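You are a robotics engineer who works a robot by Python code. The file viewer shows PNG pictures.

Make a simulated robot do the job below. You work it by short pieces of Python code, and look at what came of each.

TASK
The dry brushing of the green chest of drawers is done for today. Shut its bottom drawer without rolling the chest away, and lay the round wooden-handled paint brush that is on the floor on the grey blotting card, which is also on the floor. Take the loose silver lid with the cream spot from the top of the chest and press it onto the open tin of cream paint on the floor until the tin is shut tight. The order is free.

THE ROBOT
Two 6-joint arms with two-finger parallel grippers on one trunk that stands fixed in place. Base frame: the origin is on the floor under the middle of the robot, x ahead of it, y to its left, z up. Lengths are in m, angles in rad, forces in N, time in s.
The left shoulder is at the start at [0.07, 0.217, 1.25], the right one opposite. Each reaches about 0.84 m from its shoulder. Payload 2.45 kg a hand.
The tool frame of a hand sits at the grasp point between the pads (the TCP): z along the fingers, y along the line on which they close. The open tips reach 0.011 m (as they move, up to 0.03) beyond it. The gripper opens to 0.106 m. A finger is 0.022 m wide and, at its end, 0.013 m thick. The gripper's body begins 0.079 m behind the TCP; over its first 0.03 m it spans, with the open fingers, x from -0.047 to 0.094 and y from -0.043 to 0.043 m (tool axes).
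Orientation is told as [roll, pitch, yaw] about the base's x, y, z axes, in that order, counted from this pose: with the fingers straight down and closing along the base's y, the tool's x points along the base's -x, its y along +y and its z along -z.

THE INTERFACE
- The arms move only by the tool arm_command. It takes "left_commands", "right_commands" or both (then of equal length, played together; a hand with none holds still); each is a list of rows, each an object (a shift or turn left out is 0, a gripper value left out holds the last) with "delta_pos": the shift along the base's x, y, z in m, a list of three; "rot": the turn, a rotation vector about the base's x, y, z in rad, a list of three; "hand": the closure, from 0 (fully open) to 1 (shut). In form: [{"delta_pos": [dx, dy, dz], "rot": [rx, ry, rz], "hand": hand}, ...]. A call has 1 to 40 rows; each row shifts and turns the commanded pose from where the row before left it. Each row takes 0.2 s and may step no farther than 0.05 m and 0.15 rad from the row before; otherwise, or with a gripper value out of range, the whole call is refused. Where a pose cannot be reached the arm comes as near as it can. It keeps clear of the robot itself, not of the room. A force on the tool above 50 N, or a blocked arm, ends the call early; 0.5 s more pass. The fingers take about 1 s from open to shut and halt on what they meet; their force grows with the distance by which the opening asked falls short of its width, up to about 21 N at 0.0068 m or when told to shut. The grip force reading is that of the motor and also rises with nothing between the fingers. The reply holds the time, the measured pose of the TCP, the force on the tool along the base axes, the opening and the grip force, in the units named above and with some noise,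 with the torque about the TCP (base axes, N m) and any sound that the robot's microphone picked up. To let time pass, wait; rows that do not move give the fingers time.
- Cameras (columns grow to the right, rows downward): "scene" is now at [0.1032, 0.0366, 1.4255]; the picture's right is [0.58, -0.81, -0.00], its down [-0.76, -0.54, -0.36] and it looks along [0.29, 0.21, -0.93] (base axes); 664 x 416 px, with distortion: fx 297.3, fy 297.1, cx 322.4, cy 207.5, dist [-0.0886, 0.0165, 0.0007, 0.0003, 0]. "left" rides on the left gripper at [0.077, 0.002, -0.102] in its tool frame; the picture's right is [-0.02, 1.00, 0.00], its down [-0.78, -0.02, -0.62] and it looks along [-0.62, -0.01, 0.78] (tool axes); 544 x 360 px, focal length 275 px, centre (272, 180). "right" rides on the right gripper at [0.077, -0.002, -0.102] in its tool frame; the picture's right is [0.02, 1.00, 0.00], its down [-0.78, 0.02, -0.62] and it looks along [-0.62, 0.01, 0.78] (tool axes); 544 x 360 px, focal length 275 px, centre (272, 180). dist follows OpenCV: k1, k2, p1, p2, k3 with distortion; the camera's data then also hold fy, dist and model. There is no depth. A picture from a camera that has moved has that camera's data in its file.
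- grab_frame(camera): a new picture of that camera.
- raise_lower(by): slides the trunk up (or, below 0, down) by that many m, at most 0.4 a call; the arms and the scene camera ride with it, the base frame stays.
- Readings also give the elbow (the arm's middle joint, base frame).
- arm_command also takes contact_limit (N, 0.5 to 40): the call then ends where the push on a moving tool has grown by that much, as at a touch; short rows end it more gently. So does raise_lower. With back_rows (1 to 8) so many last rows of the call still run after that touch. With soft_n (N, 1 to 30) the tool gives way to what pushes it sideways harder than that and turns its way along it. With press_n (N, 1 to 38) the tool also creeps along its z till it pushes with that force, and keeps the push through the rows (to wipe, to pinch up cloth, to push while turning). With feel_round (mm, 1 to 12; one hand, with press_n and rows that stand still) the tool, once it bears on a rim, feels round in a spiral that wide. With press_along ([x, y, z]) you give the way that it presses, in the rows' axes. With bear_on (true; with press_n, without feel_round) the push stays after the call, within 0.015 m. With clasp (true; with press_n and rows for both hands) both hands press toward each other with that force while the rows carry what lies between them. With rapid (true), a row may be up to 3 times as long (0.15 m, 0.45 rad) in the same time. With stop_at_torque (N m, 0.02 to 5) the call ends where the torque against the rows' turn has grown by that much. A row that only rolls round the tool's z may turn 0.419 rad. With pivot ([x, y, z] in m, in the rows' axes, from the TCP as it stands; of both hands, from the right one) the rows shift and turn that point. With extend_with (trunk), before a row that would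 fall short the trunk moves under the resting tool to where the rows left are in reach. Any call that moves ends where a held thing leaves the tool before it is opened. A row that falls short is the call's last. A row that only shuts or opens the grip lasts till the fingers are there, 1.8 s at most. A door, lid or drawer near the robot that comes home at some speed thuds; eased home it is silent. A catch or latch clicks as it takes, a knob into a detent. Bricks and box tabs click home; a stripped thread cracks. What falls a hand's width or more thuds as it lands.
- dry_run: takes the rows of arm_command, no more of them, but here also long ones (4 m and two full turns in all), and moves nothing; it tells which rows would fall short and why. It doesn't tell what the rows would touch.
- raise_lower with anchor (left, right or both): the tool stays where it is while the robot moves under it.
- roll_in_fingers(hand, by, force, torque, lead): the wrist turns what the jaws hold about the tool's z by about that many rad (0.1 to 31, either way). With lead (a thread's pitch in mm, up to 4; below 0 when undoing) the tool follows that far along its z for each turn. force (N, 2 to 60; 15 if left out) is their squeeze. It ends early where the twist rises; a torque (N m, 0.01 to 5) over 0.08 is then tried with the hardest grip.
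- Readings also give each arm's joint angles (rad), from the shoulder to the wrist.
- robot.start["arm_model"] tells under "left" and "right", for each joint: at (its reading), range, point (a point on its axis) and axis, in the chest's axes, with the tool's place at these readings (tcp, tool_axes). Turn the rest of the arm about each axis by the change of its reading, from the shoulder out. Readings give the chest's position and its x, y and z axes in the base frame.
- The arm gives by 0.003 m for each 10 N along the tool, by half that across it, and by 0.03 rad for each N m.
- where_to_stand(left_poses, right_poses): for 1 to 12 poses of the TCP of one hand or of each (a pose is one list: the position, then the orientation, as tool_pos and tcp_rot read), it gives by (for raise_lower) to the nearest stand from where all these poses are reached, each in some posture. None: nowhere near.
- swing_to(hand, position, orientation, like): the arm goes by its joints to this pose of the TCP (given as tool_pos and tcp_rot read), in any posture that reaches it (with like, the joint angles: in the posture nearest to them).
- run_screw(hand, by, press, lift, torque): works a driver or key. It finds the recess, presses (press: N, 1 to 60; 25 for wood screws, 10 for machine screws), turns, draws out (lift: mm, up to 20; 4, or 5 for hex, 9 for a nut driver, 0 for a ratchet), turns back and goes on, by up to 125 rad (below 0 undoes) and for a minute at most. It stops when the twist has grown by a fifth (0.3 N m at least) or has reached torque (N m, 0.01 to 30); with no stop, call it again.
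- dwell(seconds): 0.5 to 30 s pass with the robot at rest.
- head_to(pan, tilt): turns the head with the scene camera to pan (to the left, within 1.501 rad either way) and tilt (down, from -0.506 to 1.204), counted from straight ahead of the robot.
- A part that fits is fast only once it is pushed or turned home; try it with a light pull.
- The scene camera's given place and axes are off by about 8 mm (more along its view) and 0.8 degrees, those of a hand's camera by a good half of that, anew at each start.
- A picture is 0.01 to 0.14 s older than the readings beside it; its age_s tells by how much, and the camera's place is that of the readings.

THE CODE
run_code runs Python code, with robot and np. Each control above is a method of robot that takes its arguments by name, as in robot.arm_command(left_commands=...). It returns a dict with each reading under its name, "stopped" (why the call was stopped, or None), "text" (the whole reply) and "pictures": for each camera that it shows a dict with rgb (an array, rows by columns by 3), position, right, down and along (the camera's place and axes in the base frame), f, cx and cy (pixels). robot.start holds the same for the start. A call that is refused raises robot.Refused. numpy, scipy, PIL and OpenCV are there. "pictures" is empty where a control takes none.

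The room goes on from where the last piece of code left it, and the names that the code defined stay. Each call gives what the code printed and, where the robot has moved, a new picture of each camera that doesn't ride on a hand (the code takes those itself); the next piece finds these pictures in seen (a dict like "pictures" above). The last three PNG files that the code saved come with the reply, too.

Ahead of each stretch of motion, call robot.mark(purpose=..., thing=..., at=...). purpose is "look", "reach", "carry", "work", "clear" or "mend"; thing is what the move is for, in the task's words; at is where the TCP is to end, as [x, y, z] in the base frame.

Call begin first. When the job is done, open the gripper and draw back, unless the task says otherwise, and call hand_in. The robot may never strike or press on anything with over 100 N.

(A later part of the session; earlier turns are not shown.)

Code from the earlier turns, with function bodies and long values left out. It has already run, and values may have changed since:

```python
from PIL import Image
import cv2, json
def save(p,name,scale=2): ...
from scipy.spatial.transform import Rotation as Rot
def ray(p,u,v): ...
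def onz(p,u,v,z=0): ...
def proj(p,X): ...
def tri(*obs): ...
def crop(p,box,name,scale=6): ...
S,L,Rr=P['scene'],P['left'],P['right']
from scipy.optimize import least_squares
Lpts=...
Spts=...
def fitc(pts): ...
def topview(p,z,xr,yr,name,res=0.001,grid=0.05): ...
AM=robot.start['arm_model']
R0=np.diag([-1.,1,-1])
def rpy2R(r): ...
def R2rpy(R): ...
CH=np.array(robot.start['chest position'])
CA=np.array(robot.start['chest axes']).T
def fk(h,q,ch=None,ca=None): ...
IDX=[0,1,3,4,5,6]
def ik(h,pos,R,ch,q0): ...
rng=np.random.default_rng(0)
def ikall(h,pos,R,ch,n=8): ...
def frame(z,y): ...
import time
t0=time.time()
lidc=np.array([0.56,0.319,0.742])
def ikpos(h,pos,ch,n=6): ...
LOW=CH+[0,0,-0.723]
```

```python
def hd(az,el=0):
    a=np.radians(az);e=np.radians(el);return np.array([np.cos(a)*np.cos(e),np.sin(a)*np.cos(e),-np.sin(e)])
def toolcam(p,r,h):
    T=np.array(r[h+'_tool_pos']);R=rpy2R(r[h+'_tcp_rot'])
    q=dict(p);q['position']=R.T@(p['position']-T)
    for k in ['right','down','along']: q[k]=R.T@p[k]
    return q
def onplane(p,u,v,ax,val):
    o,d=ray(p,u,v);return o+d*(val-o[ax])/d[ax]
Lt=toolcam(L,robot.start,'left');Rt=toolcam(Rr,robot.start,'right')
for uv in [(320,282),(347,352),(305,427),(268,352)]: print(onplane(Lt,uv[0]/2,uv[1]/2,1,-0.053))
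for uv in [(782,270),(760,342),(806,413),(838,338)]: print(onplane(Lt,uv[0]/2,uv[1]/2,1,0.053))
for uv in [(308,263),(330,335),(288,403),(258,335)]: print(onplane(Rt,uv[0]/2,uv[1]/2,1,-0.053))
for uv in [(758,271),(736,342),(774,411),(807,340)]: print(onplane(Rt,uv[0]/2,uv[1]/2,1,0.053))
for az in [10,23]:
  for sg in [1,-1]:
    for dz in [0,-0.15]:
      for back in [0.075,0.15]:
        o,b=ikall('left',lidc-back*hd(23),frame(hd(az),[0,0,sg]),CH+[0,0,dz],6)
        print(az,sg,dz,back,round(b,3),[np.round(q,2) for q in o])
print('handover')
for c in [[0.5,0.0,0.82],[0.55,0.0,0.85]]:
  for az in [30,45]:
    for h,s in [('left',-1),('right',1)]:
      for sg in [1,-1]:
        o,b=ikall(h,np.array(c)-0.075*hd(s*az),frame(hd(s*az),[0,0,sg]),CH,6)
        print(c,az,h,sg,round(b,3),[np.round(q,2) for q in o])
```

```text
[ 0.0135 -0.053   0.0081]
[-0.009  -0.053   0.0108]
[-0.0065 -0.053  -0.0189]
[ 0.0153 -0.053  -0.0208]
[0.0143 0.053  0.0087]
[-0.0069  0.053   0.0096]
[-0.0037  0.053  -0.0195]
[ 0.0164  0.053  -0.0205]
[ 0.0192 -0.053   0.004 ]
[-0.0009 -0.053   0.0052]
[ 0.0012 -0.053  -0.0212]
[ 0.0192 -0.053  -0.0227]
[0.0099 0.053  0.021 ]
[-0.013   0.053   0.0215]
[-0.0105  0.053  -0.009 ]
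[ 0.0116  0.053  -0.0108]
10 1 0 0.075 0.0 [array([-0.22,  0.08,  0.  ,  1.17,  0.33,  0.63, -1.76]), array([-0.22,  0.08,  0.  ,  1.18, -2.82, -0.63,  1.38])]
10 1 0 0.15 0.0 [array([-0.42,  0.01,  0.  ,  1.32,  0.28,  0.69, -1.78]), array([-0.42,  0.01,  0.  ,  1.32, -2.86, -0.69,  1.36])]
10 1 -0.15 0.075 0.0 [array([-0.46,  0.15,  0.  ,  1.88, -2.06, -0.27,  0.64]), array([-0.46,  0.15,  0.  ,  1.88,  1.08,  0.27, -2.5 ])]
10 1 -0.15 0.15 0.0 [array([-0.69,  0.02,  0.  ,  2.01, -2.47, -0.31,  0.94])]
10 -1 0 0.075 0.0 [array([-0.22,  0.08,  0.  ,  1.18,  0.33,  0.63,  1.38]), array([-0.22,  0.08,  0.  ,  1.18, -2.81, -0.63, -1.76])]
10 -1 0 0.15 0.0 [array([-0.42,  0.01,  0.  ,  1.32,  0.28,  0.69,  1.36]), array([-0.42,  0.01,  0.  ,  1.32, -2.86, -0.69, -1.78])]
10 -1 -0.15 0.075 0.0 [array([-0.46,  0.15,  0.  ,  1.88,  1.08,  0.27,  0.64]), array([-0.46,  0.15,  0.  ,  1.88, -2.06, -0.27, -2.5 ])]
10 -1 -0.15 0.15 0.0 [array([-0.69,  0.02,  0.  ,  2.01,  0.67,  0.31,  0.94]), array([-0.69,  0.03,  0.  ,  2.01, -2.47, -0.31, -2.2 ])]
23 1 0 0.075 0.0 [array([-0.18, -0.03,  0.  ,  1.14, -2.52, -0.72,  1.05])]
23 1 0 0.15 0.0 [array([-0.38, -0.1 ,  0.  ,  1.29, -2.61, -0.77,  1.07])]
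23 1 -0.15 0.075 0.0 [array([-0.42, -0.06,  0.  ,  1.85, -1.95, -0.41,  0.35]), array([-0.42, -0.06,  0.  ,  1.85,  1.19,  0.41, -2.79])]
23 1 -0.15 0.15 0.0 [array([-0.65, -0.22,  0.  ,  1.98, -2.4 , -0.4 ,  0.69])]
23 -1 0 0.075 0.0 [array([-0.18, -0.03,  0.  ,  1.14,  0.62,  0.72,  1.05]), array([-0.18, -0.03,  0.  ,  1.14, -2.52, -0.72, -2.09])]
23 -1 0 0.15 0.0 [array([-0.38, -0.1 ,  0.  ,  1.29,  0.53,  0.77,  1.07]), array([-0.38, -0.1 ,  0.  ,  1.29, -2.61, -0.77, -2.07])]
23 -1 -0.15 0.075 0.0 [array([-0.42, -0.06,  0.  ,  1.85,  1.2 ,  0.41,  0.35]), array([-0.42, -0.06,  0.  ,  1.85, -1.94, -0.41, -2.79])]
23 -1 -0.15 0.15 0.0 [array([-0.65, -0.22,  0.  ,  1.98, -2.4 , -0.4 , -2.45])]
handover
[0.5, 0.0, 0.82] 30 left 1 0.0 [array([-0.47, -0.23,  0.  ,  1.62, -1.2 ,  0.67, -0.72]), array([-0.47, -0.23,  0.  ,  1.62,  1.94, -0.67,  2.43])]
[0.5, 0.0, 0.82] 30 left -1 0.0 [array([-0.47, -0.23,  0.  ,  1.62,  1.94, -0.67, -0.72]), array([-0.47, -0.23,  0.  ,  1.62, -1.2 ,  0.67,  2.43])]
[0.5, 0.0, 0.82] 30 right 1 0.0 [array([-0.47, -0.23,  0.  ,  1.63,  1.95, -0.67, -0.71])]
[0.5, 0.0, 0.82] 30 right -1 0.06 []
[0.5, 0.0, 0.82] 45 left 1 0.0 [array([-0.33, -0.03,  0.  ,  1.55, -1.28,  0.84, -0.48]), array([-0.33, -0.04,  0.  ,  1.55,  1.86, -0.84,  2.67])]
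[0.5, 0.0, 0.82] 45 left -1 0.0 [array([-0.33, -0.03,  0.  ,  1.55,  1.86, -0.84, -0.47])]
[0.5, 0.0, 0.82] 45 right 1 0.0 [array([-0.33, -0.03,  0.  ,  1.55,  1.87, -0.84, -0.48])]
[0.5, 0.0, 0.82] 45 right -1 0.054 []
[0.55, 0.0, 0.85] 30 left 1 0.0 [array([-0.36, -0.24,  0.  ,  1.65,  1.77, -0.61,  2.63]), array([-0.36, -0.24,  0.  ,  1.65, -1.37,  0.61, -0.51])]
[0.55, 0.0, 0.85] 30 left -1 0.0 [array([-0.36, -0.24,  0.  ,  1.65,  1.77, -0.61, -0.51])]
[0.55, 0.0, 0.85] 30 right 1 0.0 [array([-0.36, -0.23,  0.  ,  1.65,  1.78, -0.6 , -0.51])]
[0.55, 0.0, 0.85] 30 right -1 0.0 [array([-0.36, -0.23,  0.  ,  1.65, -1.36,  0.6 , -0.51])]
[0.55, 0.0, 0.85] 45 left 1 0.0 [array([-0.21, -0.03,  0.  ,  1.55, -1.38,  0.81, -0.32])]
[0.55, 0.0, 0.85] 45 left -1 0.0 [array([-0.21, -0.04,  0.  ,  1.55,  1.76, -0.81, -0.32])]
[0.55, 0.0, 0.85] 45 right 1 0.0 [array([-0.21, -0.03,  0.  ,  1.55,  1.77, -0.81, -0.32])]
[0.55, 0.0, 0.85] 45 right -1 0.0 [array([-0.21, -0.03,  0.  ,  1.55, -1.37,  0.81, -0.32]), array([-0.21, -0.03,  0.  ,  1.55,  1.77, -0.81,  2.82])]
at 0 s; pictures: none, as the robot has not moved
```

```python
Rg=frame(hd(22),[0,0,1])
pre=lidc-0.155*hd(22)
q1,e=ik('left',pre,Rg,CH,[-0.38,-0.1,0,1.29,0.53,0.77,-2.07]);print(q1,e,pre)
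q0=np.array(robot.start['left_joint angles'])
for s in np.linspace(0,1,11):
    T,R,pts=fk('left',q0+(q1-q0)*s)
    tips=[T+R@np.array([0,y,0.012]) for y in (-0.066,0.066)]
    print(round(s,1),T,tips[0],tips[1],'cam',T+R@np.array([0.095,0,-0.1]))
print(robot.where_to_stand(left_poses=[list(pre)+list(R2rpy(Rg))])['text'])
Rtin=frame(hd(0),[0,0,-1])
print(robot.where_to_stand(right_poses=[[0.69,-0.19,0.09]+list(R2rpy(Rtin)),[0.76,-0.19,0.105]+list(R2rpy(frame(hd(0,50),[0,0,-1])))])['text'])
print(R2rpy(Rg))
```

```text
[-0.4023 -0.0937  0.      1.3041  0.5088  0.7688 -2.0436] 1.897397705501697e-10 [0.4163 0.2609 0.742 ]
0.0 [0.4559 0.4054 0.9462] [0.4559 0.3394 0.9342] [0.456  0.4714 0.9342] cam [0.3606 0.4054 1.0459]
0.1 [0.494  0.377  0.8986] [0.4835 0.3112 0.891 ] [0.5088 0.4405 0.8827] cam [0.3845 0.4036 0.9782]
0.2 [0.5249 0.3507 0.8584] [0.5058 0.287  0.8499] [0.5524 0.4103 0.8447] cam [0.4077 0.3974 0.9141]
0.3 [0.5475 0.3282 0.8248] [0.523  0.2674 0.8109] [0.5842 0.3841 0.8187] cam [0.4278 0.3889 0.8569]
0.4 [0.5608 0.3105 0.7972] [0.5349 0.253  0.7743] [0.6022 0.3629 0.8025] cam [0.4423 0.38   0.8089]
0.5 [0.5637 0.2974 0.775 ] [0.5406 0.2441 0.7414] [0.6053 0.3465 0.7938] cam [0.4479 0.3722 0.7716]
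0.6 [0.5558 0.2883 0.7577] [0.5389 0.241  0.7132] [0.5933 0.3332 0.7905] cam [0.4422 0.3656 0.7454]
0.7 [0.5366 0.2818 0.7455] [0.5282 0.2431 0.6913] [0.5673 0.3205 0.7908] cam [0.4231 0.3588 0.7302]
0.8 [0.5064 0.2763 0.7384] [0.5068 0.2493 0.677 ] [0.5291 0.3061 0.7941] cam [0.3902 0.3495 0.7251]
0.9 [0.4659 0.2699 0.7371] [0.4734 0.2577 0.6716] [0.4815 0.2881 0.7998] cam [0.3443 0.3347 0.7295]
1.0 [0.4163 0.2609 0.742 ] [0.4274 0.2654 0.676 ] [0.4274 0.2654 0.808 ] cam [0.288  0.3116 0.742 ]
by: -0.1
by: None
[ 1.5708  0.     -1.1868]
at 0 s; pictures: scene
```

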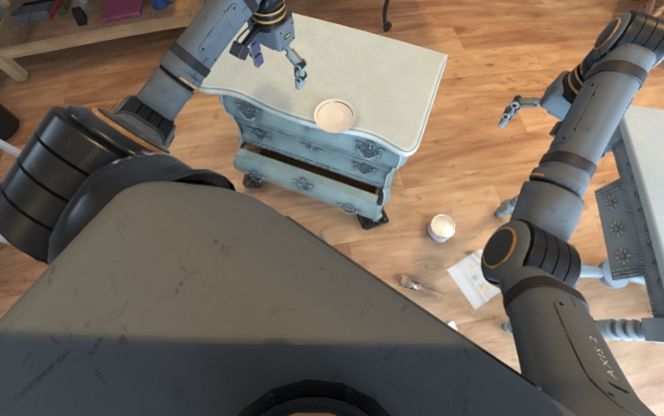

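```python
for el in [0,15,30,45,60]:
    out=[]
    for x in [0.62,0.66,0.69,0.72,0.75,0.78]:
        r=robot.where_to_stand(right_poses=[[x,-0.19,0.095]+list(R2rpy(frame(hd(0,el),[0,0,-1])))])
        out.append((x,r['text']))
    print(el,out)
from scipy.spatial.transform import Slerp
def rows_to(p0,R0_,p1,R1,h0=None,h1=None,n=None,step=0.035,rstep=0.12):
    p0=np.array(p0,float);p1=np.array(p1,float)
    rv=Rot.from_matrix(R1@R0_.T).as_rotvec()
    if n is None: n=max(1,int(np.ceil(np.linalg.norm(p1-p0)/step)),int(np.ceil(np.linalg.norm(rv)/rstep)))
    rows=[]
    for i in range(n):
        d={'delta_pos':[float(x) for x in (p1-p0)/n],'rot':[float(x) for x in rv/n]}
        if h1 is not None: d['hand']=float(h1 if h0 is None else h0+(h1-h0)*(i+1)/n)
        rows.append(d)
    return rows
def pose(r,h): return np.array(r[h+'_tool_pos']),rpy2R(r[h+'_tcp_rot'])
pl,Rl=pose(robot.start,'left')
r=robot.dry_run(left_commands=rows_to(pl,Rl,pre,Rg));print(r)
```

```text
0 [(0.62, 'by: None'), (0.66, 'by: None'), (0.69, 'by: None'), (0.72, 'by: None'), (0.75, 'by: None'), (0.78, 'by: None')]
15 [(0.62, 'by: None'), (0.66, 'by: None'), (0.69, 'by: None'), (0.72, 'by: None'), (0.75, 'by: None'), (0.78, 'by: None')]
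30 [(0.62, 'by: -0.6'), (0.66, 'by: None'), (0.69, 'by: None'), (0.72, 'by: None'), (0.75, 'by: None'), (0.78, 'by: None')]
45 [(0.62, 'by: -0.6'), (0.66, 'by: None'), (0.69, 'by: None'), (0.72, 'by: -0.7'), (0.75, 'by: None'), (0.78, 'by: None')]
60 [(0.62, 'by: -0.6'), (0.66, 'by: None'), (0.69, 'by: -0.7'), (0.72, 'by: None'), (0.75, 'by: None'), (0.78, 'by: None')]
{'stopped': None, 'text': 'every row is in reach', 'every row is in reach': '', 'pictures': {}}
at 0 s; pictures: scene
```

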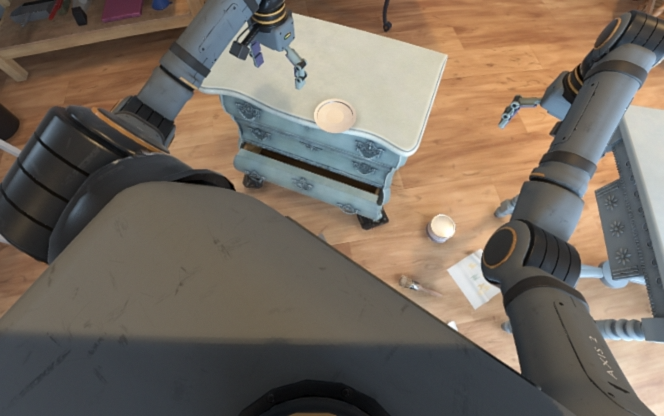

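```python
pr,Rr0=pose(robot.start,'right')
for el in [0,15,45]:
  for x in [0.69,0.72,0.76]:
    r=robot.dry_run(right_commands=rows_to(pr,Rr0,[x,-0.19,0.095+0.723],frame(hd(0,el),[0,0,-1])));print(el,x,r['text'])
for sg,yv in [('down',[0,0,-1]),('up',[0,0,1]),('y',[0,1,0])]:
  for z in [0.095,0.13,0.17,0.22,0.3]:
    print(sg,z,[(x,robot.where_to_stand(right_poses=[[x,-0.19,z]+list(R2rpy(frame(hd(0,1),yv)))])['text']) for x in [0.6,0.66,0.7]])
r=robot.dry_run(right_commands=rows_to(pr,Rr0,[0.69,-0.19,0.095],Rtin));print(r['text'])
```

```text
0 0.69 right hand would fall short: row 3, 4, 5, 6, 7, 8, 9, 10, 11, 12, 13, 14, 15, 16, 17, 18 (row 3: the arm would meet the robot's body; short by 0.011 m and 0.122 rad; another posture of the arm reaches the last pose; with extend_with the robot looks for a place from which the rows are in reach)
0 0.72 right hand would fall short: row 3, 4, 5, 6, 7, 8, 9, 10, 11, 12, 13, 14, 15, 16, 17, 18 (row 3: the arm would meet the robot's body; short by 0.01 m and 0.087 rad; another posture of the arm reaches the last pose; with extend_with the robot looks for a place from which the rows are in reach)
0 0.76 right hand would fall short: row 3, 4, 5, 6, 7, 8, 9, 10, 11, 12, 13, 14, 15, 16, 17, 18 (row 3: the arm would meet the robot's body; short by 0.007 m and 0.052 rad; the last pose is in reach with the trunk moved by -0.1 m; with extend_with the robot looks for a place from which the rows are in reach)
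15 0.69 right hand would fall short: row 3, 4, 5, 6, 7, 8, 9, 10, 11, 12, 13, 14, 15, 16, 17 (row 3: the arm would meet the robot's body; short by 0.007 m and 0.07 rad; another posture of the arm reaches the last pose; with extend_with the robot looks for a place from which the rows are in reach)
15 0.72 right hand would fall short: row 4, 5, 6, 7, 8, 9, 10, 11, 12, 13, 14, 15, 16, 17 (row 4: the arm would meet the robot's body; short by 0.011 m and 0.122 rad; another posture of the arm reaches the last pose; with extend_with the robot looks for a place from which the rows are in reach)
15 0.76 right hand would fall short: row 4, 5, 6, 7, 8, 9, 10, 11, 12, 13, 14, 15, 16, 17 (row 4: the arm would meet the robot's body; short by 0.008 m and 0.07 rad; another posture of the arm reaches the last pose; with extend_with the robot looks for a place from which the rows are in reach)
45 0.69 every row is in reach
45 0.72 every row is in reach
45 0.76 every row is in reach
down 0.095 [(0.6, 'by: None'), (0.66, 'by: None'), (0.7, 'by: None')]
down 0.13 [(0.6, 'by: None'), (0.66, 'by: None'), (0.7, 'by: None')]
down 0.17 [(0.6, 'by: None'), (0.66, 'by: None'), (0.7, 'by: None')]
down 0.22 [(0.6, 'by: None'), (0.66, 'by: -0.6'), (0.7, 'by: None')]
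down 0.3 [(0.6, 'by: -0.6'), (0.66, 'by: -0.6'), (0.7, 'by: -0.6')]
up 0.095 [(0.6, 'by: None'), (0.66, 'by: None'), (0.7, 'by: None')]
up 0.13 [(0.6, 'by: None'), (0.66, 'by: None'), (0.7, 'by: None')]
up 0.17 [(0.6, 'by: None'), (0.66, 'by: None'), (0.7, 'by: None')]
up 0.22 [(0.6, 'by: None'), (0.66, 'by: -0.6'), (0.7, 'by: None')]
up 0.3 [(0.6, 'by: -0.6'), (0.66, 'by: -0.6'), (0.7, 'by: -0.6')]
y 0.095 [(0.6, 'by: None'), (0.66, 'by: None'), (0.7, 'by: None')]
y 0.13 [(0.6, 'by: None'), (0.66, 'by: None'), (0.7, 'by: None')]
y 0.17 [(0.6, 'by: None'), (0.66, 'by: None'), (0.7, 'by: None')]
y 0.22 [(0.6, 'by: None'), (0.66, 'by: -0.6'), (0.7, 'by: None')]
y 0.3 [(0.6, 'by: -0.6'), (0.66, 'by: -0.6'), (0.7, 'by: -0.6')]
right hand would fall short: row 4, 5, 6, 7, 8, 9, 10, 11, 12, 13, 14, 15, 16, 17, 18, 19, 20, 21, 22, 23, 24, 25, 26 (row 4: the arm would meet the robot's body; short by 0.031 m and 0.07 rad; no clear posture reaches the last pose from here; with extend_with the robot looks for a place from which the rows are in reach)
at 0 s; pictures: scene
```

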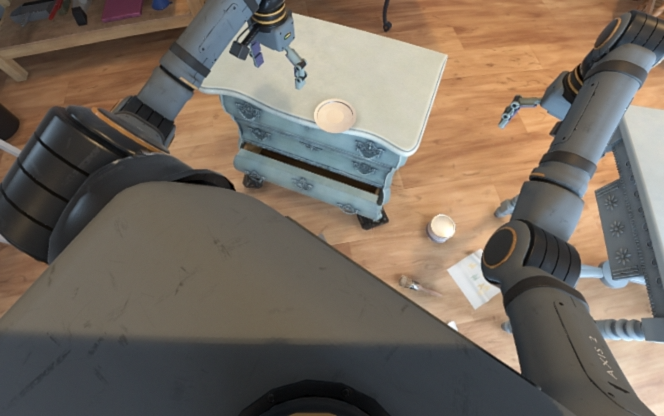

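```python
tinc=np.array([0.765,-0.195,0.095])
def wts(h,p,R):
    return robot.where_to_stand(**{h+'_poses':[[float(v) for v in list(p)+list(R2rpy(R))]]})['text']
for el in [0,8,15,25]:
  for az in [-40,-25,0,20,30,40,50]:
    p=tinc-0.085*hd(az,el);R=frame(hd(az,el),[0,0,-1])
    o,b=ikall('right',p,R,CH+[0,0,-0.7],4)
    print(el,az,wts('right',p,R),round(b,3),[(np.round(q,2),np.round(fk('right',q,CH+[0,0,-0.7])[2][3],3)) for q in o[:1]])
```

```text
0 -40 by: None 0.043 []
0 -25 by: None 0.011 []
0 0 by: None 0.0 [(array([ 0.34, -0.04,  0.  ,  0.72,  0.03,  0.51, -1.63]), array([ 0.196, -0.205,  0.278]))]
0 20 by: None 0.0 [(array([ 0.51,  0.14,  0.  ,  0.43, -0.61,  0.78, -0.98]), array([ 0.24 , -0.256,  0.307]))]
0 30 by: None 0.014 []
0 40 by: None 0.036 []
0 50 by: None 0.06 []
8 -40 by: None 0.025 []
8 -25 by: None 0.0 [(array([ 0.48, -0.26,  0.  ,  0.6 , -2.17, -0.71,  0.55]), array([ 0.228, -0.14 ,  0.307]))]
8 0 by: None 0.0 [(array([ 0.24, -0.04,  0.  ,  1.  ,  0.09,  0.18, -1.69]), array([ 0.17 , -0.203,  0.267]))]
8 20 by: -0.7 0.0 [(array([ 0.35,  0.15,  0.  ,  0.84, -1.  ,  0.5 , -0.54]), array([ 0.197, -0.261,  0.282]))]
8 30 by: None 0.0 [(array([ 0.53,  0.22,  0.  ,  0.53,  2.11, -0.78,  2.58]), array([ 0.243, -0.28 ,  0.314]))]
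8 40 by: None 0.017 []
8 50 by: None 0.043 []
15 -40 by: None 0.011 []
15 -25 by: None 0.0 [(array([ 0.4 , -0.27,  0.  ,  0.84, -1.81, -0.6 ,  0.15]), array([ 0.208, -0.135,  0.296]))]
15 0 by: None 0.0 [(array([ 0.22, -0.04,  0.  ,  1.15, -0.32, -0.07, -1.3 ]), array([ 0.163, -0.202,  0.265]))]
15 20 by: -0.7 0.006 []
15 30 by: None 0.019 []
15 40 by: None 0.002 []
15 50 by: None 0.03 []
25 -40 by: None 0.0 [(array([ 0.73, -0.33,  0.  ,  0.45, -1.54, -0.94,  0.12]), array([ 0.279, -0.118,  0.359]))]
25 -25 by: None 0.0 [(array([ 0.39, -0.28,  0.  ,  1.02, -1.27, -0.63, -0.39]), array([ 0.206, -0.133,  0.296]))]
25 0 by: None 0.0 [(array([ 0.25, -0.05,  0.  ,  1.27, -0.08, -0.39, -1.53]), array([ 0.171, -0.201,  0.268]))]
25 20 by: -0.7 0.0 [(array([ 0.32,  0.16,  0.  ,  1.16,  0.96, -0.53, -2.49]), array([ 0.19 , -0.264,  0.28 ]))]
25 30 by: -0.7 0.0 [(array([ 0.43,  0.23,  0.  ,  0.98,  1.27, -0.69, -2.82]), array([ 0.217, -0.285,  0.298]))]
25 40 by: None 0.009 []
25 50 by: None 0.014 []
at 0 s; pictures: scene
```

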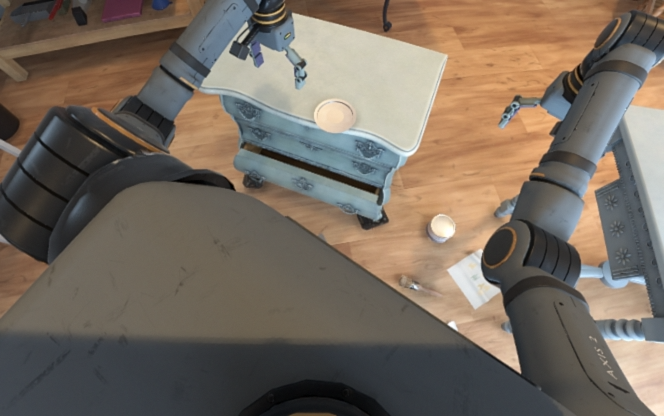

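```python
w1=np.array([0.40,0.255,0.865])
q1,e=ik('left',w1,Rg,CH,[-0.38,-0.1,0,1.29,0.53,0.77,-2.07]);print(q1,e)
mz=9
for s in np.linspace(0,1,11):
    T,R,pts=fk('left',q0+(q1-q0)*s)
    tips=[T+R@np.array([0,y,z]) for y in (-0.07,0.07) for z in (0.012,-0.03)]
    mz=min(mz,min(t[2] for t in tips))
    print(round(s,1),T,tips[0],'elbow',pts[3])
print(mz)
def fl(a): return [float(x) for x in a]
def show(r,hs=('left','right')):
    print('t',r['time_s'],'stopped',r['stopped'])
    for h in hs: print(h,r[h+'_tool_pos'],r[h+'_tcp_rot'],'F',r[h+'_wrist_force'],'T',r[h+'_torque'],'w',r[h+'_grip_width'],r[h+'_grip_force'],'q',r[h+'_joint angles'])
    for k in r:
        if 'sound' in k or 'mean' in k or 'hear' in k: print(k,r[k])
if mz>0.775 and e<1e-3:
    robot.mark(purpose='reach',thing='silver lid',at=fl(lidc-0.07*hd(22)))
    r=robot.swing_to(hand='left',position=fl(w1),orientation=fl(R2rpy(Rg)),like=fl(q1))
    print(r['text'])
    g=robot.grab_frame(camera='left');L1=g['pictures']['left'];print(g['text']);save(L1,'left.png')
```

```text
[-0.6866 -0.2039  0.      1.9067  0.579   0.4693 -2.261 ] 1.2797330124785918e-10
0.0 [0.4559 0.4054 0.9462] [0.4559 0.3354 0.9342] elbow [0.1509 0.4313 1.0559]
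0.1 [0.4822 0.3593 0.8997] [0.4662 0.2904 0.8927] elbow [0.1357 0.4094 1.029 ]
0.2 [0.5013 0.3134 0.8648] [0.4725 0.2489 0.8571] elbow [0.1159 0.3856 1.0057]
0.3 [0.5138 0.2719 0.8412] [0.477  0.2127 0.8277] elbow [0.0923 0.3602 0.9868]
0.4 [0.5202 0.2383 0.8281] [0.4812 0.1837 0.8047] elbow [0.0659 0.3333 0.9729]
0.5 [0.5205 0.2152 0.8235] [0.4854 0.1645 0.7883] elbow [0.0377 0.3052 0.9645]
0.6 [0.5141 0.204  0.8253] [0.488  0.1575 0.7784] elbow [0.0087 0.2763 0.9618]
0.7 [0.5    0.2046 0.8315] [0.4862 0.1647 0.7744] elbow [-0.0198  0.2468  0.9648]
0.8 [0.4769 0.2154 0.8405] [0.4756 0.1861 0.7758] elbow [-0.0469  0.217   0.9732]
0.9 [0.4437 0.2335 0.8516] [0.4518 0.2194 0.7825] elbow [-0.0716  0.1872  0.9867]
1.0 [0.4   0.255 0.865] [0.4111 0.2595 0.795 ] elbow [-0.0928  0.1577  1.0047]
0.774369439484434
at 0 s; pictures: none, as the robot has not moved
```

```python
Rg=frame(hd(16),[0,0,1])
w1=np.array([0.42,0.272,0.875])
q1,e=ik('left',w1,Rg,CH,[-0.38,-0.1,0,1.29,0.53,0.77,-2.07]);print(q1,e)
mz=9
for s in np.linspace(0,1,11):
    T,R,pts=fk('left',q0+(q1-q0)*s)
    tips=[T+R@np.array([0,y,z]) for y in (-0.07,0.07) for z in (0.012,-0.03)]
    mz=min(mz,min(t[2] for t in tips))
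print(mz,pts[3])
if mz>0.775 and e<1e-3:
    robot.mark(purpose='reach',thing='silver lid',at=fl(lidc-0.07*hd(22)))
    r=robot.swing_to(hand='left',position=fl(w1),orientation=fl(R2rpy(Rg)),like=fl(q1))
    print(r['text'])
    g=robot.grab_frame(camera='left');L1=g['pictures']['left'];r1=r;print(g['text']);save(L1,'left.png')
```

```text
[-0.6569 -0.0284  0.      1.9385  0.7436  0.3919 -2.2985] 1.4398683065825846e-12
0.7879712902561367 [-0.0892  0.2095  0.9952]
time_s: 4.0
left_tool_pos: [0.4197, 0.2726, 0.8753]
left_tcp_rot: [1.571, 0.001, -1.289]
left_wrist_force: [-0.1, -0.8, 0.4]
left_torque: [0.0, 0.0, 0.03]
left_grip_width: 0.1062
left_grip_force: 0.1
left_joint angles: [-0.665, -0.026, 0.0, 1.943, 0.74, 0.398, -2.292]
left_elbow: [-0.0909, 0.2105, 0.9984]
right_tool_pos: [0.6056, -0.1143, 0.9676]
right_tcp_rot: [-0.002, 0.0, 0.001]
right_wrist_force: [-1.0, 0.1, -1.2]
right_torque: [0.0, 0.01, -0.01]
right_grip_width: 0.1062
right_grip_force: 0.0
right_joint angles: [0.817, -0.23, 0.0, 1.192, -0.176, -2.014, 0.093]
right_elbow: [0.3025, -0.1466, 1.072]
trunk travel left (down, up): [-0.723, 0.217]
chest position: [0.0034, 0.0006, 1.2497]
chest axes: [[1.0, 0.0, -0.0022], [0.0, 1.0, -0.0004], [0.0022, 0.0004, 1.0]]
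head pan, tilt: [0.618, 1.201]
taken
at 4 s; pictures: scene, left.png
```

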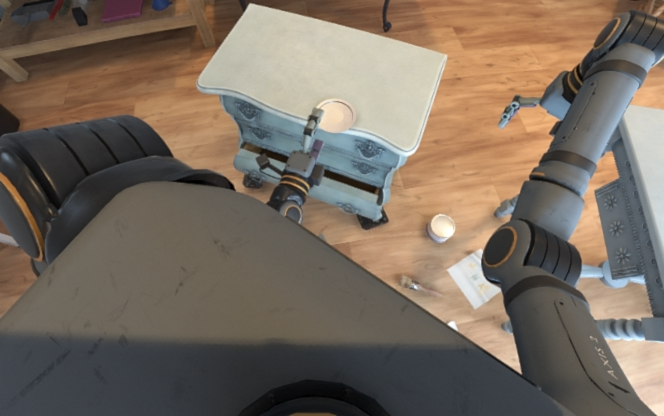

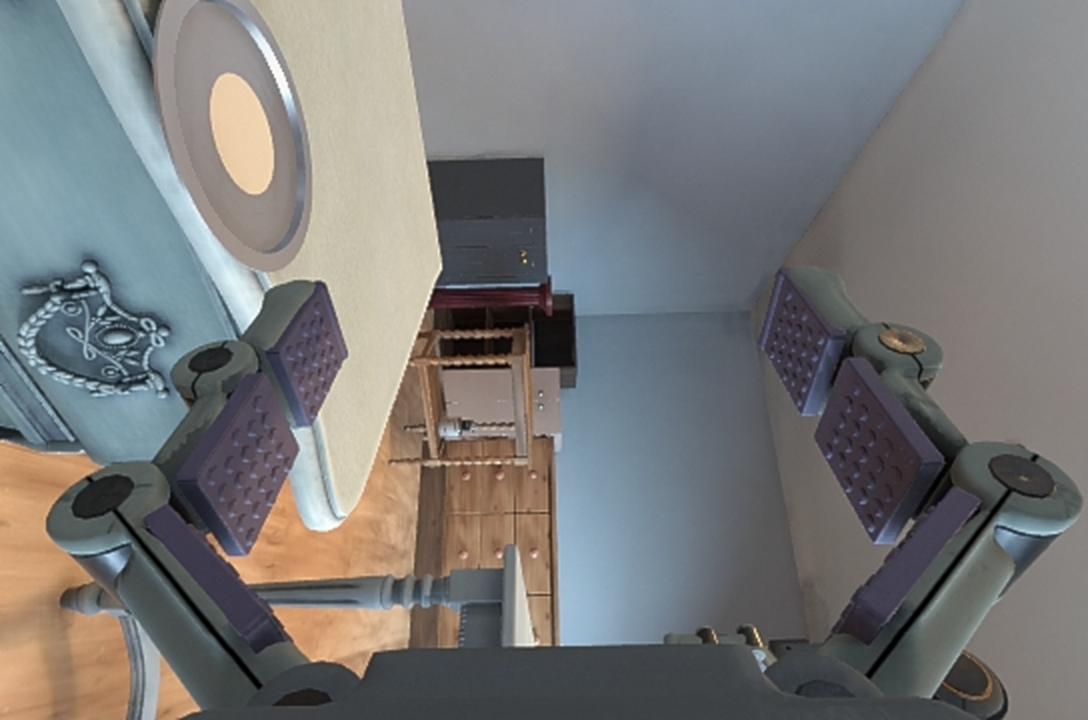

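```python
S1=seen['scene']
L1pts=np.array([(156,55),(160,115),(180,175),(210,230),(245,264),(270,271),(295,255),(310,200),(309,135),(292,65),(265,18)])/2-0.5
for z in [0.73,0.735,0.74,0.745,0.75]:
    print(z,fitc(np.array([onz(L,u,v,z) for u,v in Lpts])),fitc(np.array([onz(L1,u,v,z) for u,v in L1pts])))
print(tri((L,130+547/7-.5,70+505/7-.5),(L1,242/2-.5,133/2-.5)))
print('corner',tri((L,171.5,305),(L1,220.5,134)))
def state(): return robot.dwell(seconds=0.5)
CMD={'left':(w1.copy(),Rg.copy()),'right':pose(r1,'right')}
def go(h,p,R=None,hand=None,h0=None,dry=False,n=None,step=0.035,rstep=0.12,**kw):
    p0,Ra=CMD[h]; R=Ra if R is None else R
    rows=rows_to(p0,Ra,p,R,h0,hand,n,step,rstep)
    if dry: return robot.dry_run(**{h+'_commands':rows})['text']
    r=robot.arm_command(**{h+'_commands':rows},**kw)
    CMD[h]=(np.array(p,float),R) if r['stopped'] is None else pose(r,h)
    show(r,(h,)); return r
p2=np.array([0.56,0.318,0.742])-0.135*hd(16)
print(go('left',p2,dry=True))
r2=go('left',p2,hand=0.62,h0=0.0)
print(r2['pictures'].keys())
L2=robot.grab_frame(camera='left')['pictures']['left'];save(L2,'left.png')
```

```text
0.73 (array([0.5692, 0.3142]), np.float64(0.0627484262790737), np.float64(0.00036807941278736977)) (array([0.5988, 0.3212]), np.float64(0.06827402643874417), np.float64(0.0013051162559117922))
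0.735 (array([0.5662, 0.3157]), np.float64(0.0617555714328856), np.float64(0.00036225537144579266)) (array([0.5887, 0.3211]), np.float64(0.06596278654575706), np.float64(0.001260934933775278))
0.74 (array([0.5632, 0.3171]), np.float64(0.06076271658670014), np.float64(0.00035643133010421896)) (array([0.5787, 0.3209]), np.float64(0.0636515466527762), np.float64(0.00121675361163883))
0.745 (array([0.5603, 0.3185]), np.float64(0.059769861740507704), np.float64(0.0003506072887626696)) (array([0.5686, 0.3207]), np.float64(0.06134030675978881), np.float64(0.0011725722895023398))
0.75 (array([0.5573, 0.32  ]), np.float64(0.05877700689432648), np.float64(0.0003447832474210643)) (array([0.5586, 0.3206]), np.float64(0.05902906686680554), np.float64(0.0011283909673658295))
(array([0.5562, 0.3199, 0.7463]), [0.0001, 0.0001])
corner (array([0.9694, 0.1684, 0.7429]), [0.0019, 0.0019])
every row is in reach
t 5.5 stopped None
left [0.4301, 0.2792, 0.7431] [1.577, 0.0, -1.291] F [0.0, 0.2, 0.0] T [0.04, 0.0, 0.05] w 0.0408 0.1 q [-0.393, 0.007, 0.0, 1.302, 0.438, 0.717, -1.904]
dict_keys([])
at 5 s; pictures: scene, left.png
```

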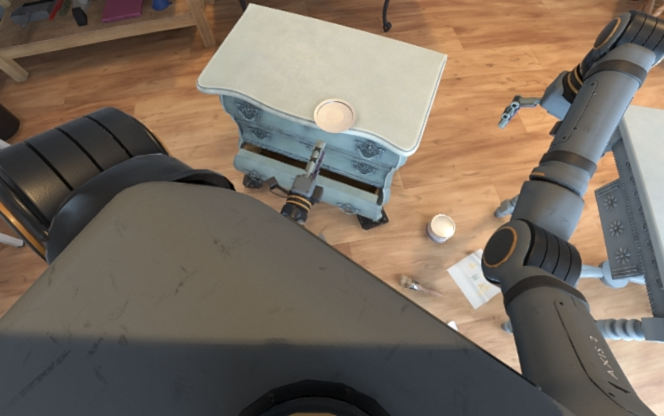

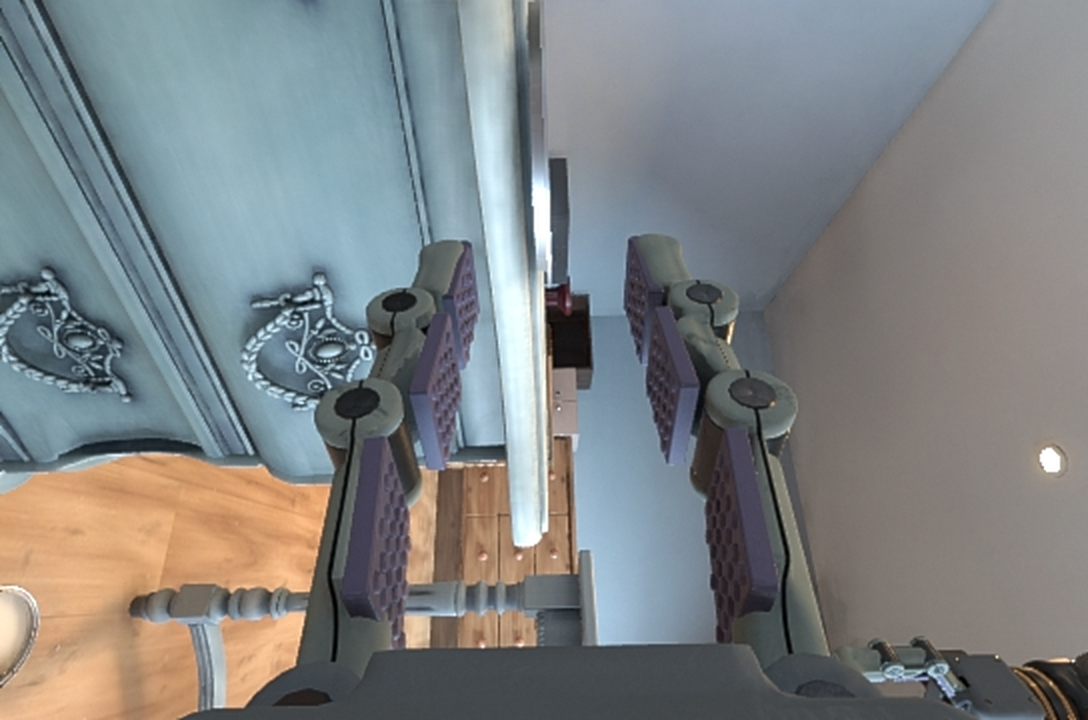

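```python
crop(L2,(215,0,345,200),'a.png',6)
crop(L1,(120,125,190,225),'b.png',10)
crop(L1,(365,125,435,225),'c.png',10)
L2t=toolcam(L2,r2,'left')
print({k:L2t[k] for k in ['position','right','down','along']})
for uv in [(470,243),(480,305),(466,368),(451,303)]: print(onplane(L2t,uv[0]/2,uv[1]/2,1,-0.0204))
for uv in [(627,238),(625,301),(640,365),(648,297)]: print(onplane(L2t,uv[0]/2,uv[1]/2,1,0.0204))
```

```text
{'position': array([ 0.0769,  0.0001, -0.1009]), 'right': array([-0.0213,  0.9998, -0.0007]), 'down': array([-0.782, -0.017, -0.623]), 'along': array([-0.6228, -0.0128,  0.7822])}
[ 0.012  -0.0204  0.0298]
[-0.0105 -0.0204  0.0352]
[-0.0069 -0.0204  0.0017]
[ 0.0155 -0.0204 -0.0043]
[0.0122 0.0204 0.0306]
[-0.0038  0.0204  0.0254]
[-0.0027  0.0204 -0.0035]
[ 0.0157  0.0204 -0.0038]
at 5 s; pictures: a.png, b.png, c.png
```

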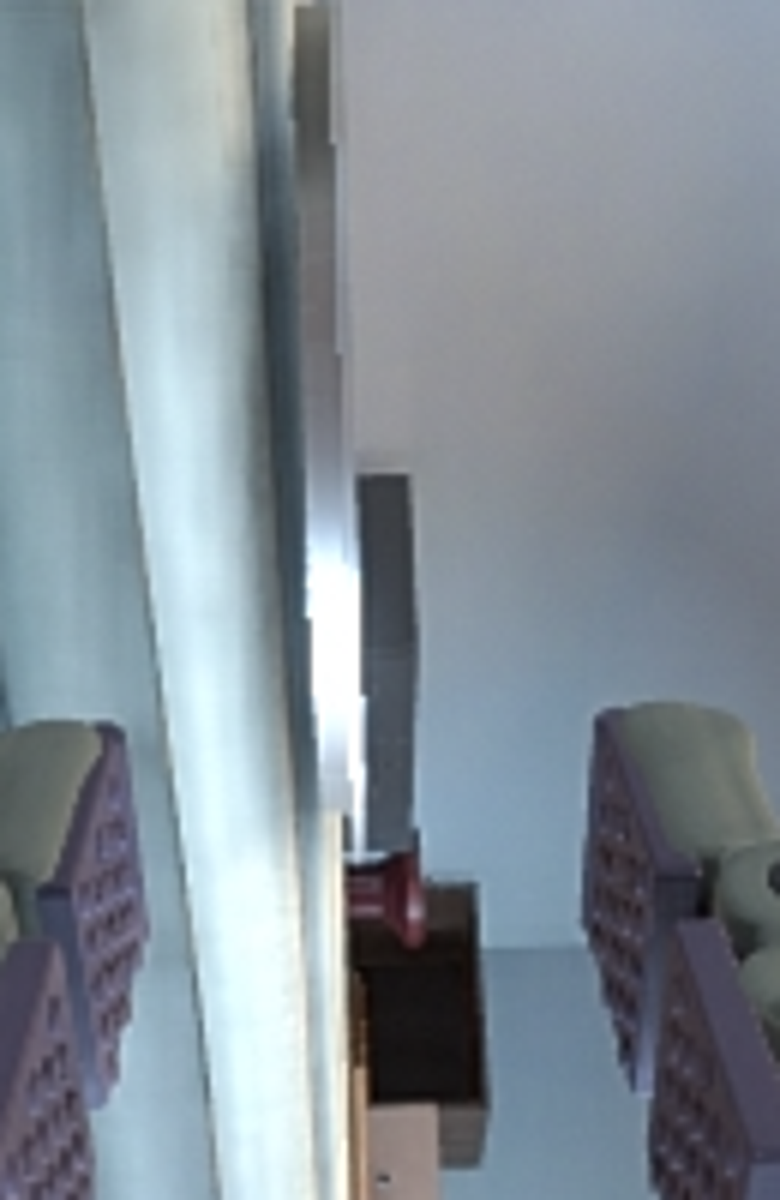

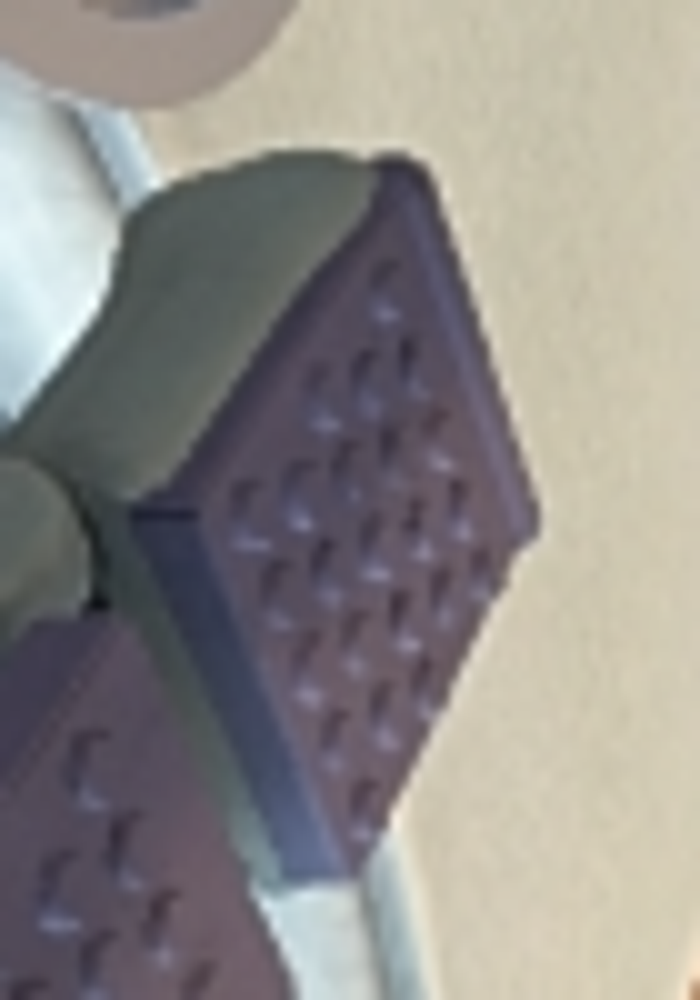

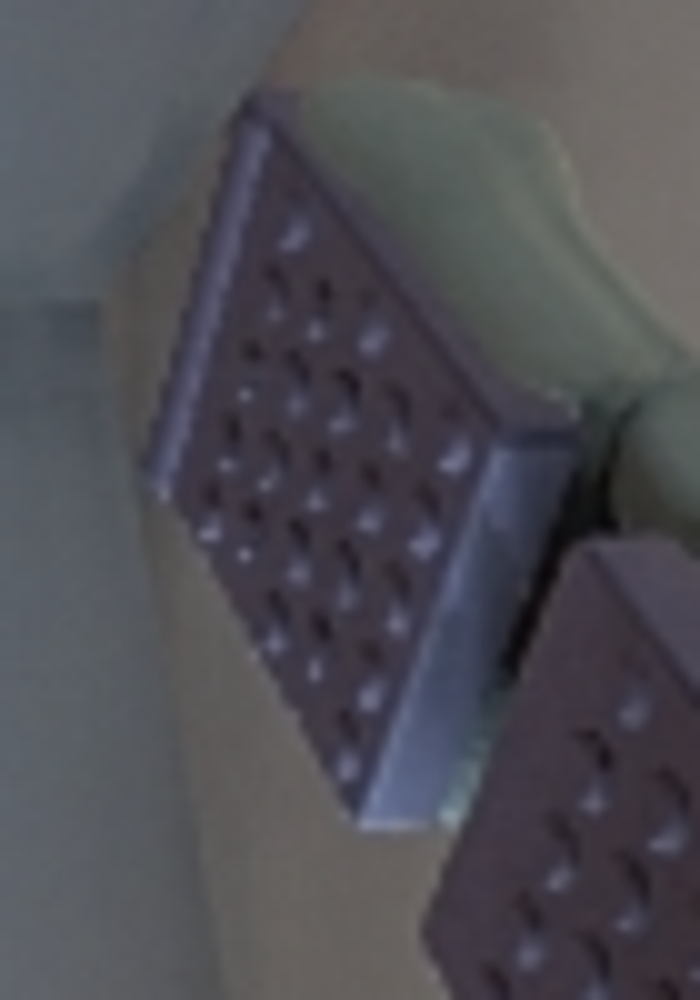

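```python
lidc=np.array([0.5575,0.320,0.745])
def oncyl(p,u,v,c,r):
    o,d=ray(p,u,v);a=d[:2]@d[:2];w=o[:2]-c[:2];b=w@d[:2];cc=w@w-r*r;D=b*b-a*cc
    t=(-b-np.sqrt(max(D,0)))/a; return o+t*d,np.sqrt(w@w-b*b/a)
for uv,rr in [((305,450),0.053),((342,450),0.053),((356,450),0.06),((320,812),0.053),((365,858),0.06),((310,5),0.053)]:
    print(uv,oncyl(L2,215+uv[0]/6-.5,uv[1]/6-.5,lidc,rr))
print(L2['position'])
print(oncyl(L2,215+240/6,450/6,lidc,0.05),oncyl(L2,215+135/6,450/6,lidc,0.05))
topview(L,0.730,(0.46,0.64),(0.2,0.44),'a.png',0.00025,0.02)
topview(L1,0.730,(0.46,0.64),(0.2,0.44),'b.png',0.00025,0.02)
```

```text
(305, 450) (array([0.5045, 0.3202, 0.7383]), np.float64(0.0011907735210192174))
(342, 450) (array([0.5045, 0.3201, 0.7423]), np.float64(0.0013060042773669497))
(356, 450) (array([0.4975, 0.3203, 0.7438]), np.float64(0.0013496051672769536))
(320, 812) (array([0.5313, 0.2739, 0.7382]), np.float64(0.05083712679572377))
(365, 858) (array([0.5263, 0.2687, 0.7442]), np.float64(0.05750691013463165))
(310, 5) (array([0.5325, 0.3668, 0.7397]), np.float64(0.05056910980843826))
[0.3119 0.3252 0.7426]
(array([0.5075, 0.32  , 0.7313]), np.float64(0.0013868727671344772)) (array([0.5075, 0.3202, 0.7197]), np.float64(0.0010596704055585585))
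at 5 s; pictures: a.png, b.png
```

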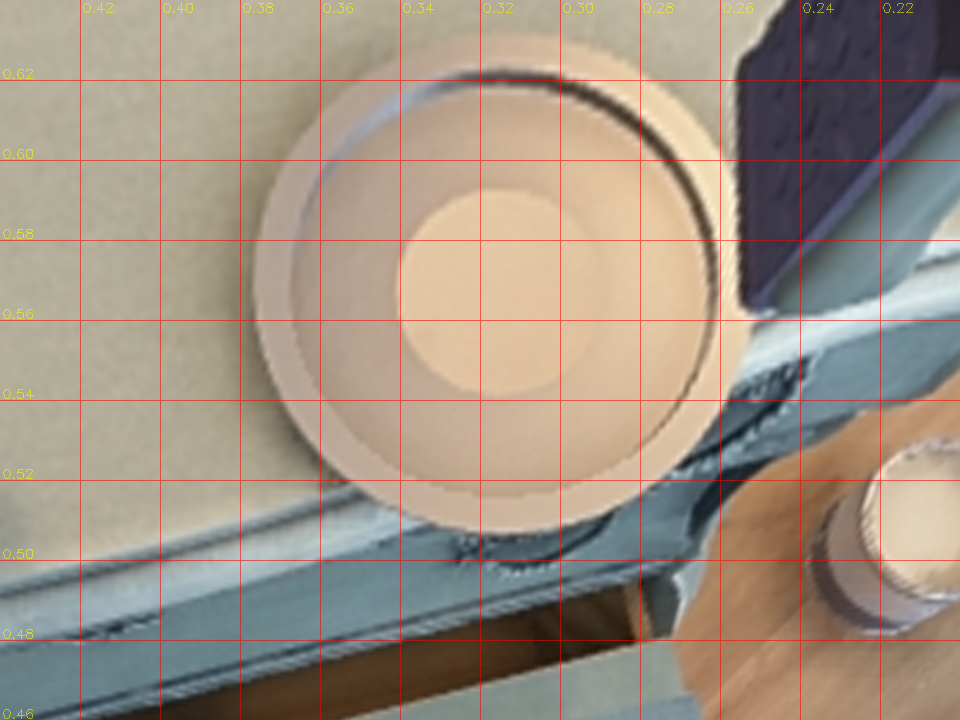

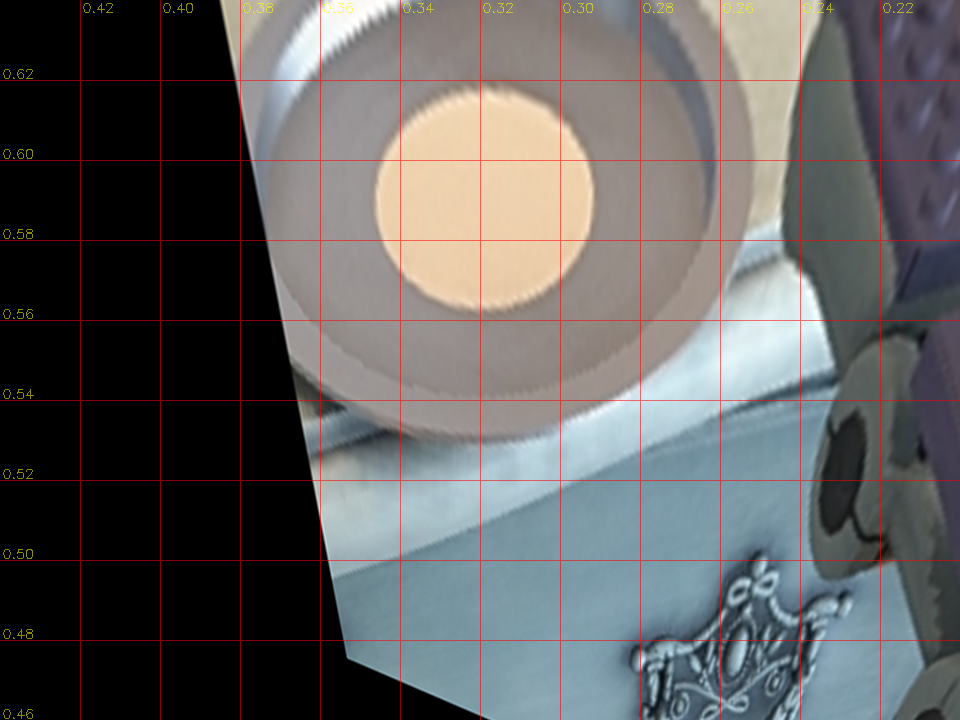

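```python
lidc=np.array([0.561,0.319,0.7412])
Rg=frame(hd(22),[0,0,1])
pg=lidc-0.0735*hd(22)
print(go('left',pg,Rg,dry=True))
robot.mark(purpose='reach',thing='silver lid',at=fl(pg))
r3=go('left',pg,Rg,hand=0.76,h0=0.62,n=6,contact_limit=3.0)
L3=robot.grab_frame(camera='left')['pictures']['left'];save(L3,'left.png');crop(L3,(200,40,350,220),'a.png',6)
```

```text
every row is in reach
t 9.3 stopped stopped in row 6 (left hand): the force on the tool changed by as much as was asked; the commanded pose now lies on the row's line, as far along as the tool got
left [0.4905, 0.2911, 0.7413] [1.57, -0.001, -1.189] F [-0.9, -0.1, 0.5] T [0.0, 0.0, -0.02] w 0.0249 0.1 q [-0.195, -0.016, 0.0, 1.154, 0.6, 0.716, -2.063]
at 9 s; pictures: scene, left.png, a.png
```

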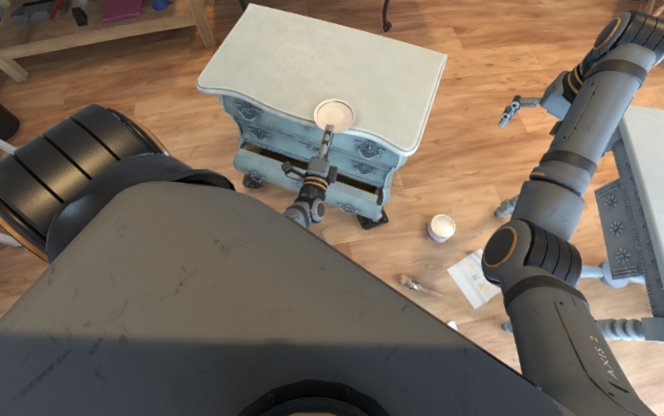

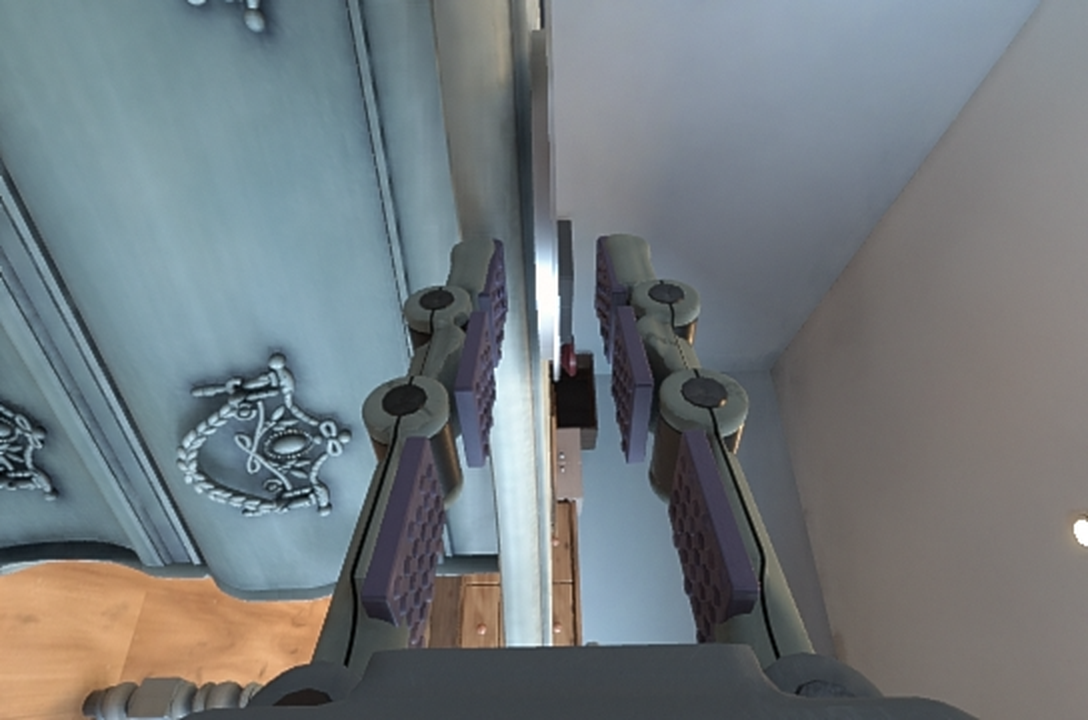

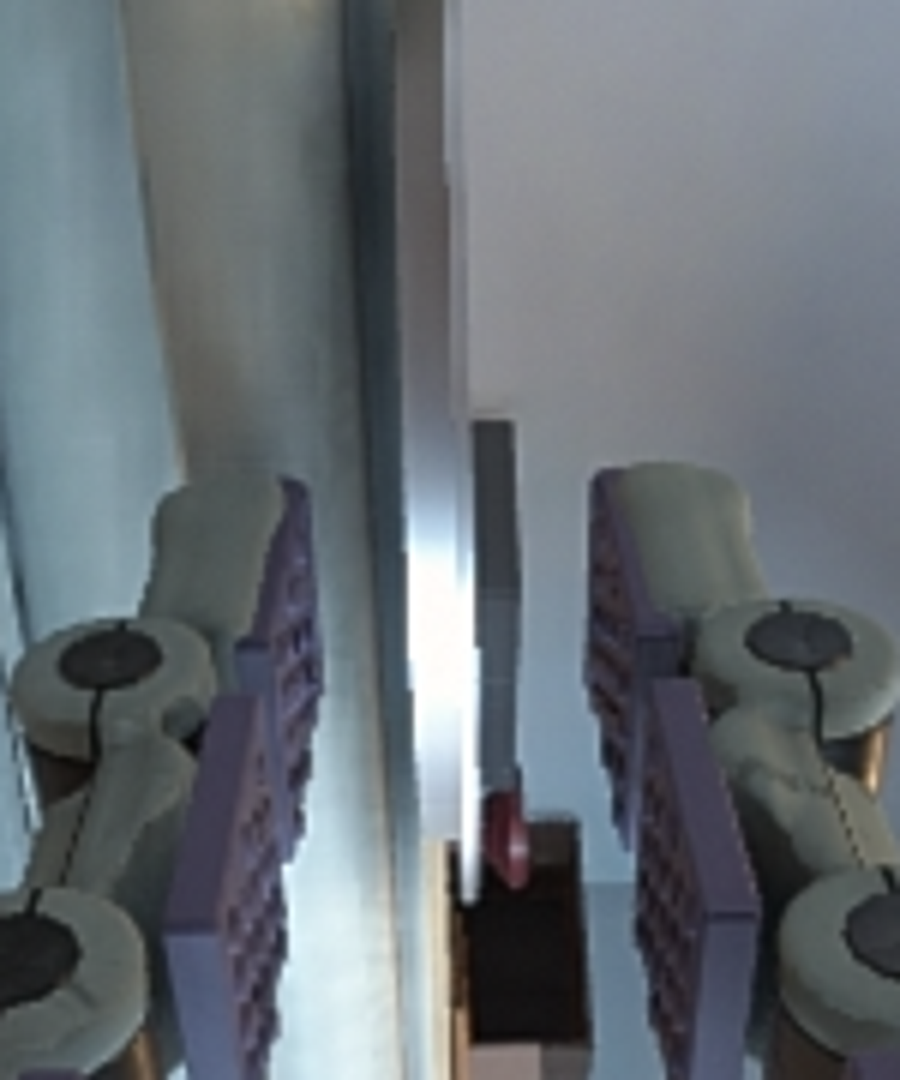

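```python
def tangent_center(p,uv1,uv2,r):
    o,d1=ray(p,*uv1);_,d2=ray(p,*uv2)
    a1=np.arctan2(d1[1],d1[0]);a2=np.arctan2(d2[1],d2[0]);D=r/np.sin(abs(a1-a2)/2);a=(a1+a2)/2
    return o[:2]+D*np.array([np.cos(a),np.sin(a)])
for rr in [0.050,0.051,0.052,0.053]:
    c3=tangent_center(L3,(269,14.7),(274,179.5),rr);c2=tangent_center(L2,(266,0.5),(268,135),rr)
    T,R=pose(r3,'left')
    print(rr,c3,c2,R.T@(np.r_[c3,0.7412]-T),oncyl(L3,278,189.8,np.r_[c3,0],0.06)[1])
crop(seen['scene'],(295,80,375,160),'a.png',12);crop(L3,(240,0,300,50),'b.png',12)
```

```text
0.05 [0.5559 0.3207] [0.554  0.3198] [ 0.0031 -0.      0.0717] 0.05677140681350749
0.051 [0.5597 0.3206] [0.5588 0.3197] [ 0.0016 -0.      0.0752] 0.05790683494977772
0.052 [0.5634 0.3205] [0.5637 0.3196] [ 0.0001 -0.      0.0786] 0.05904226308604793
0.053 [0.5672 0.3205] [0.5685 0.3195] [-0.0013 -0.      0.0821] 0.06017769122231806
at 9 s; pictures: a.png, b.png
```

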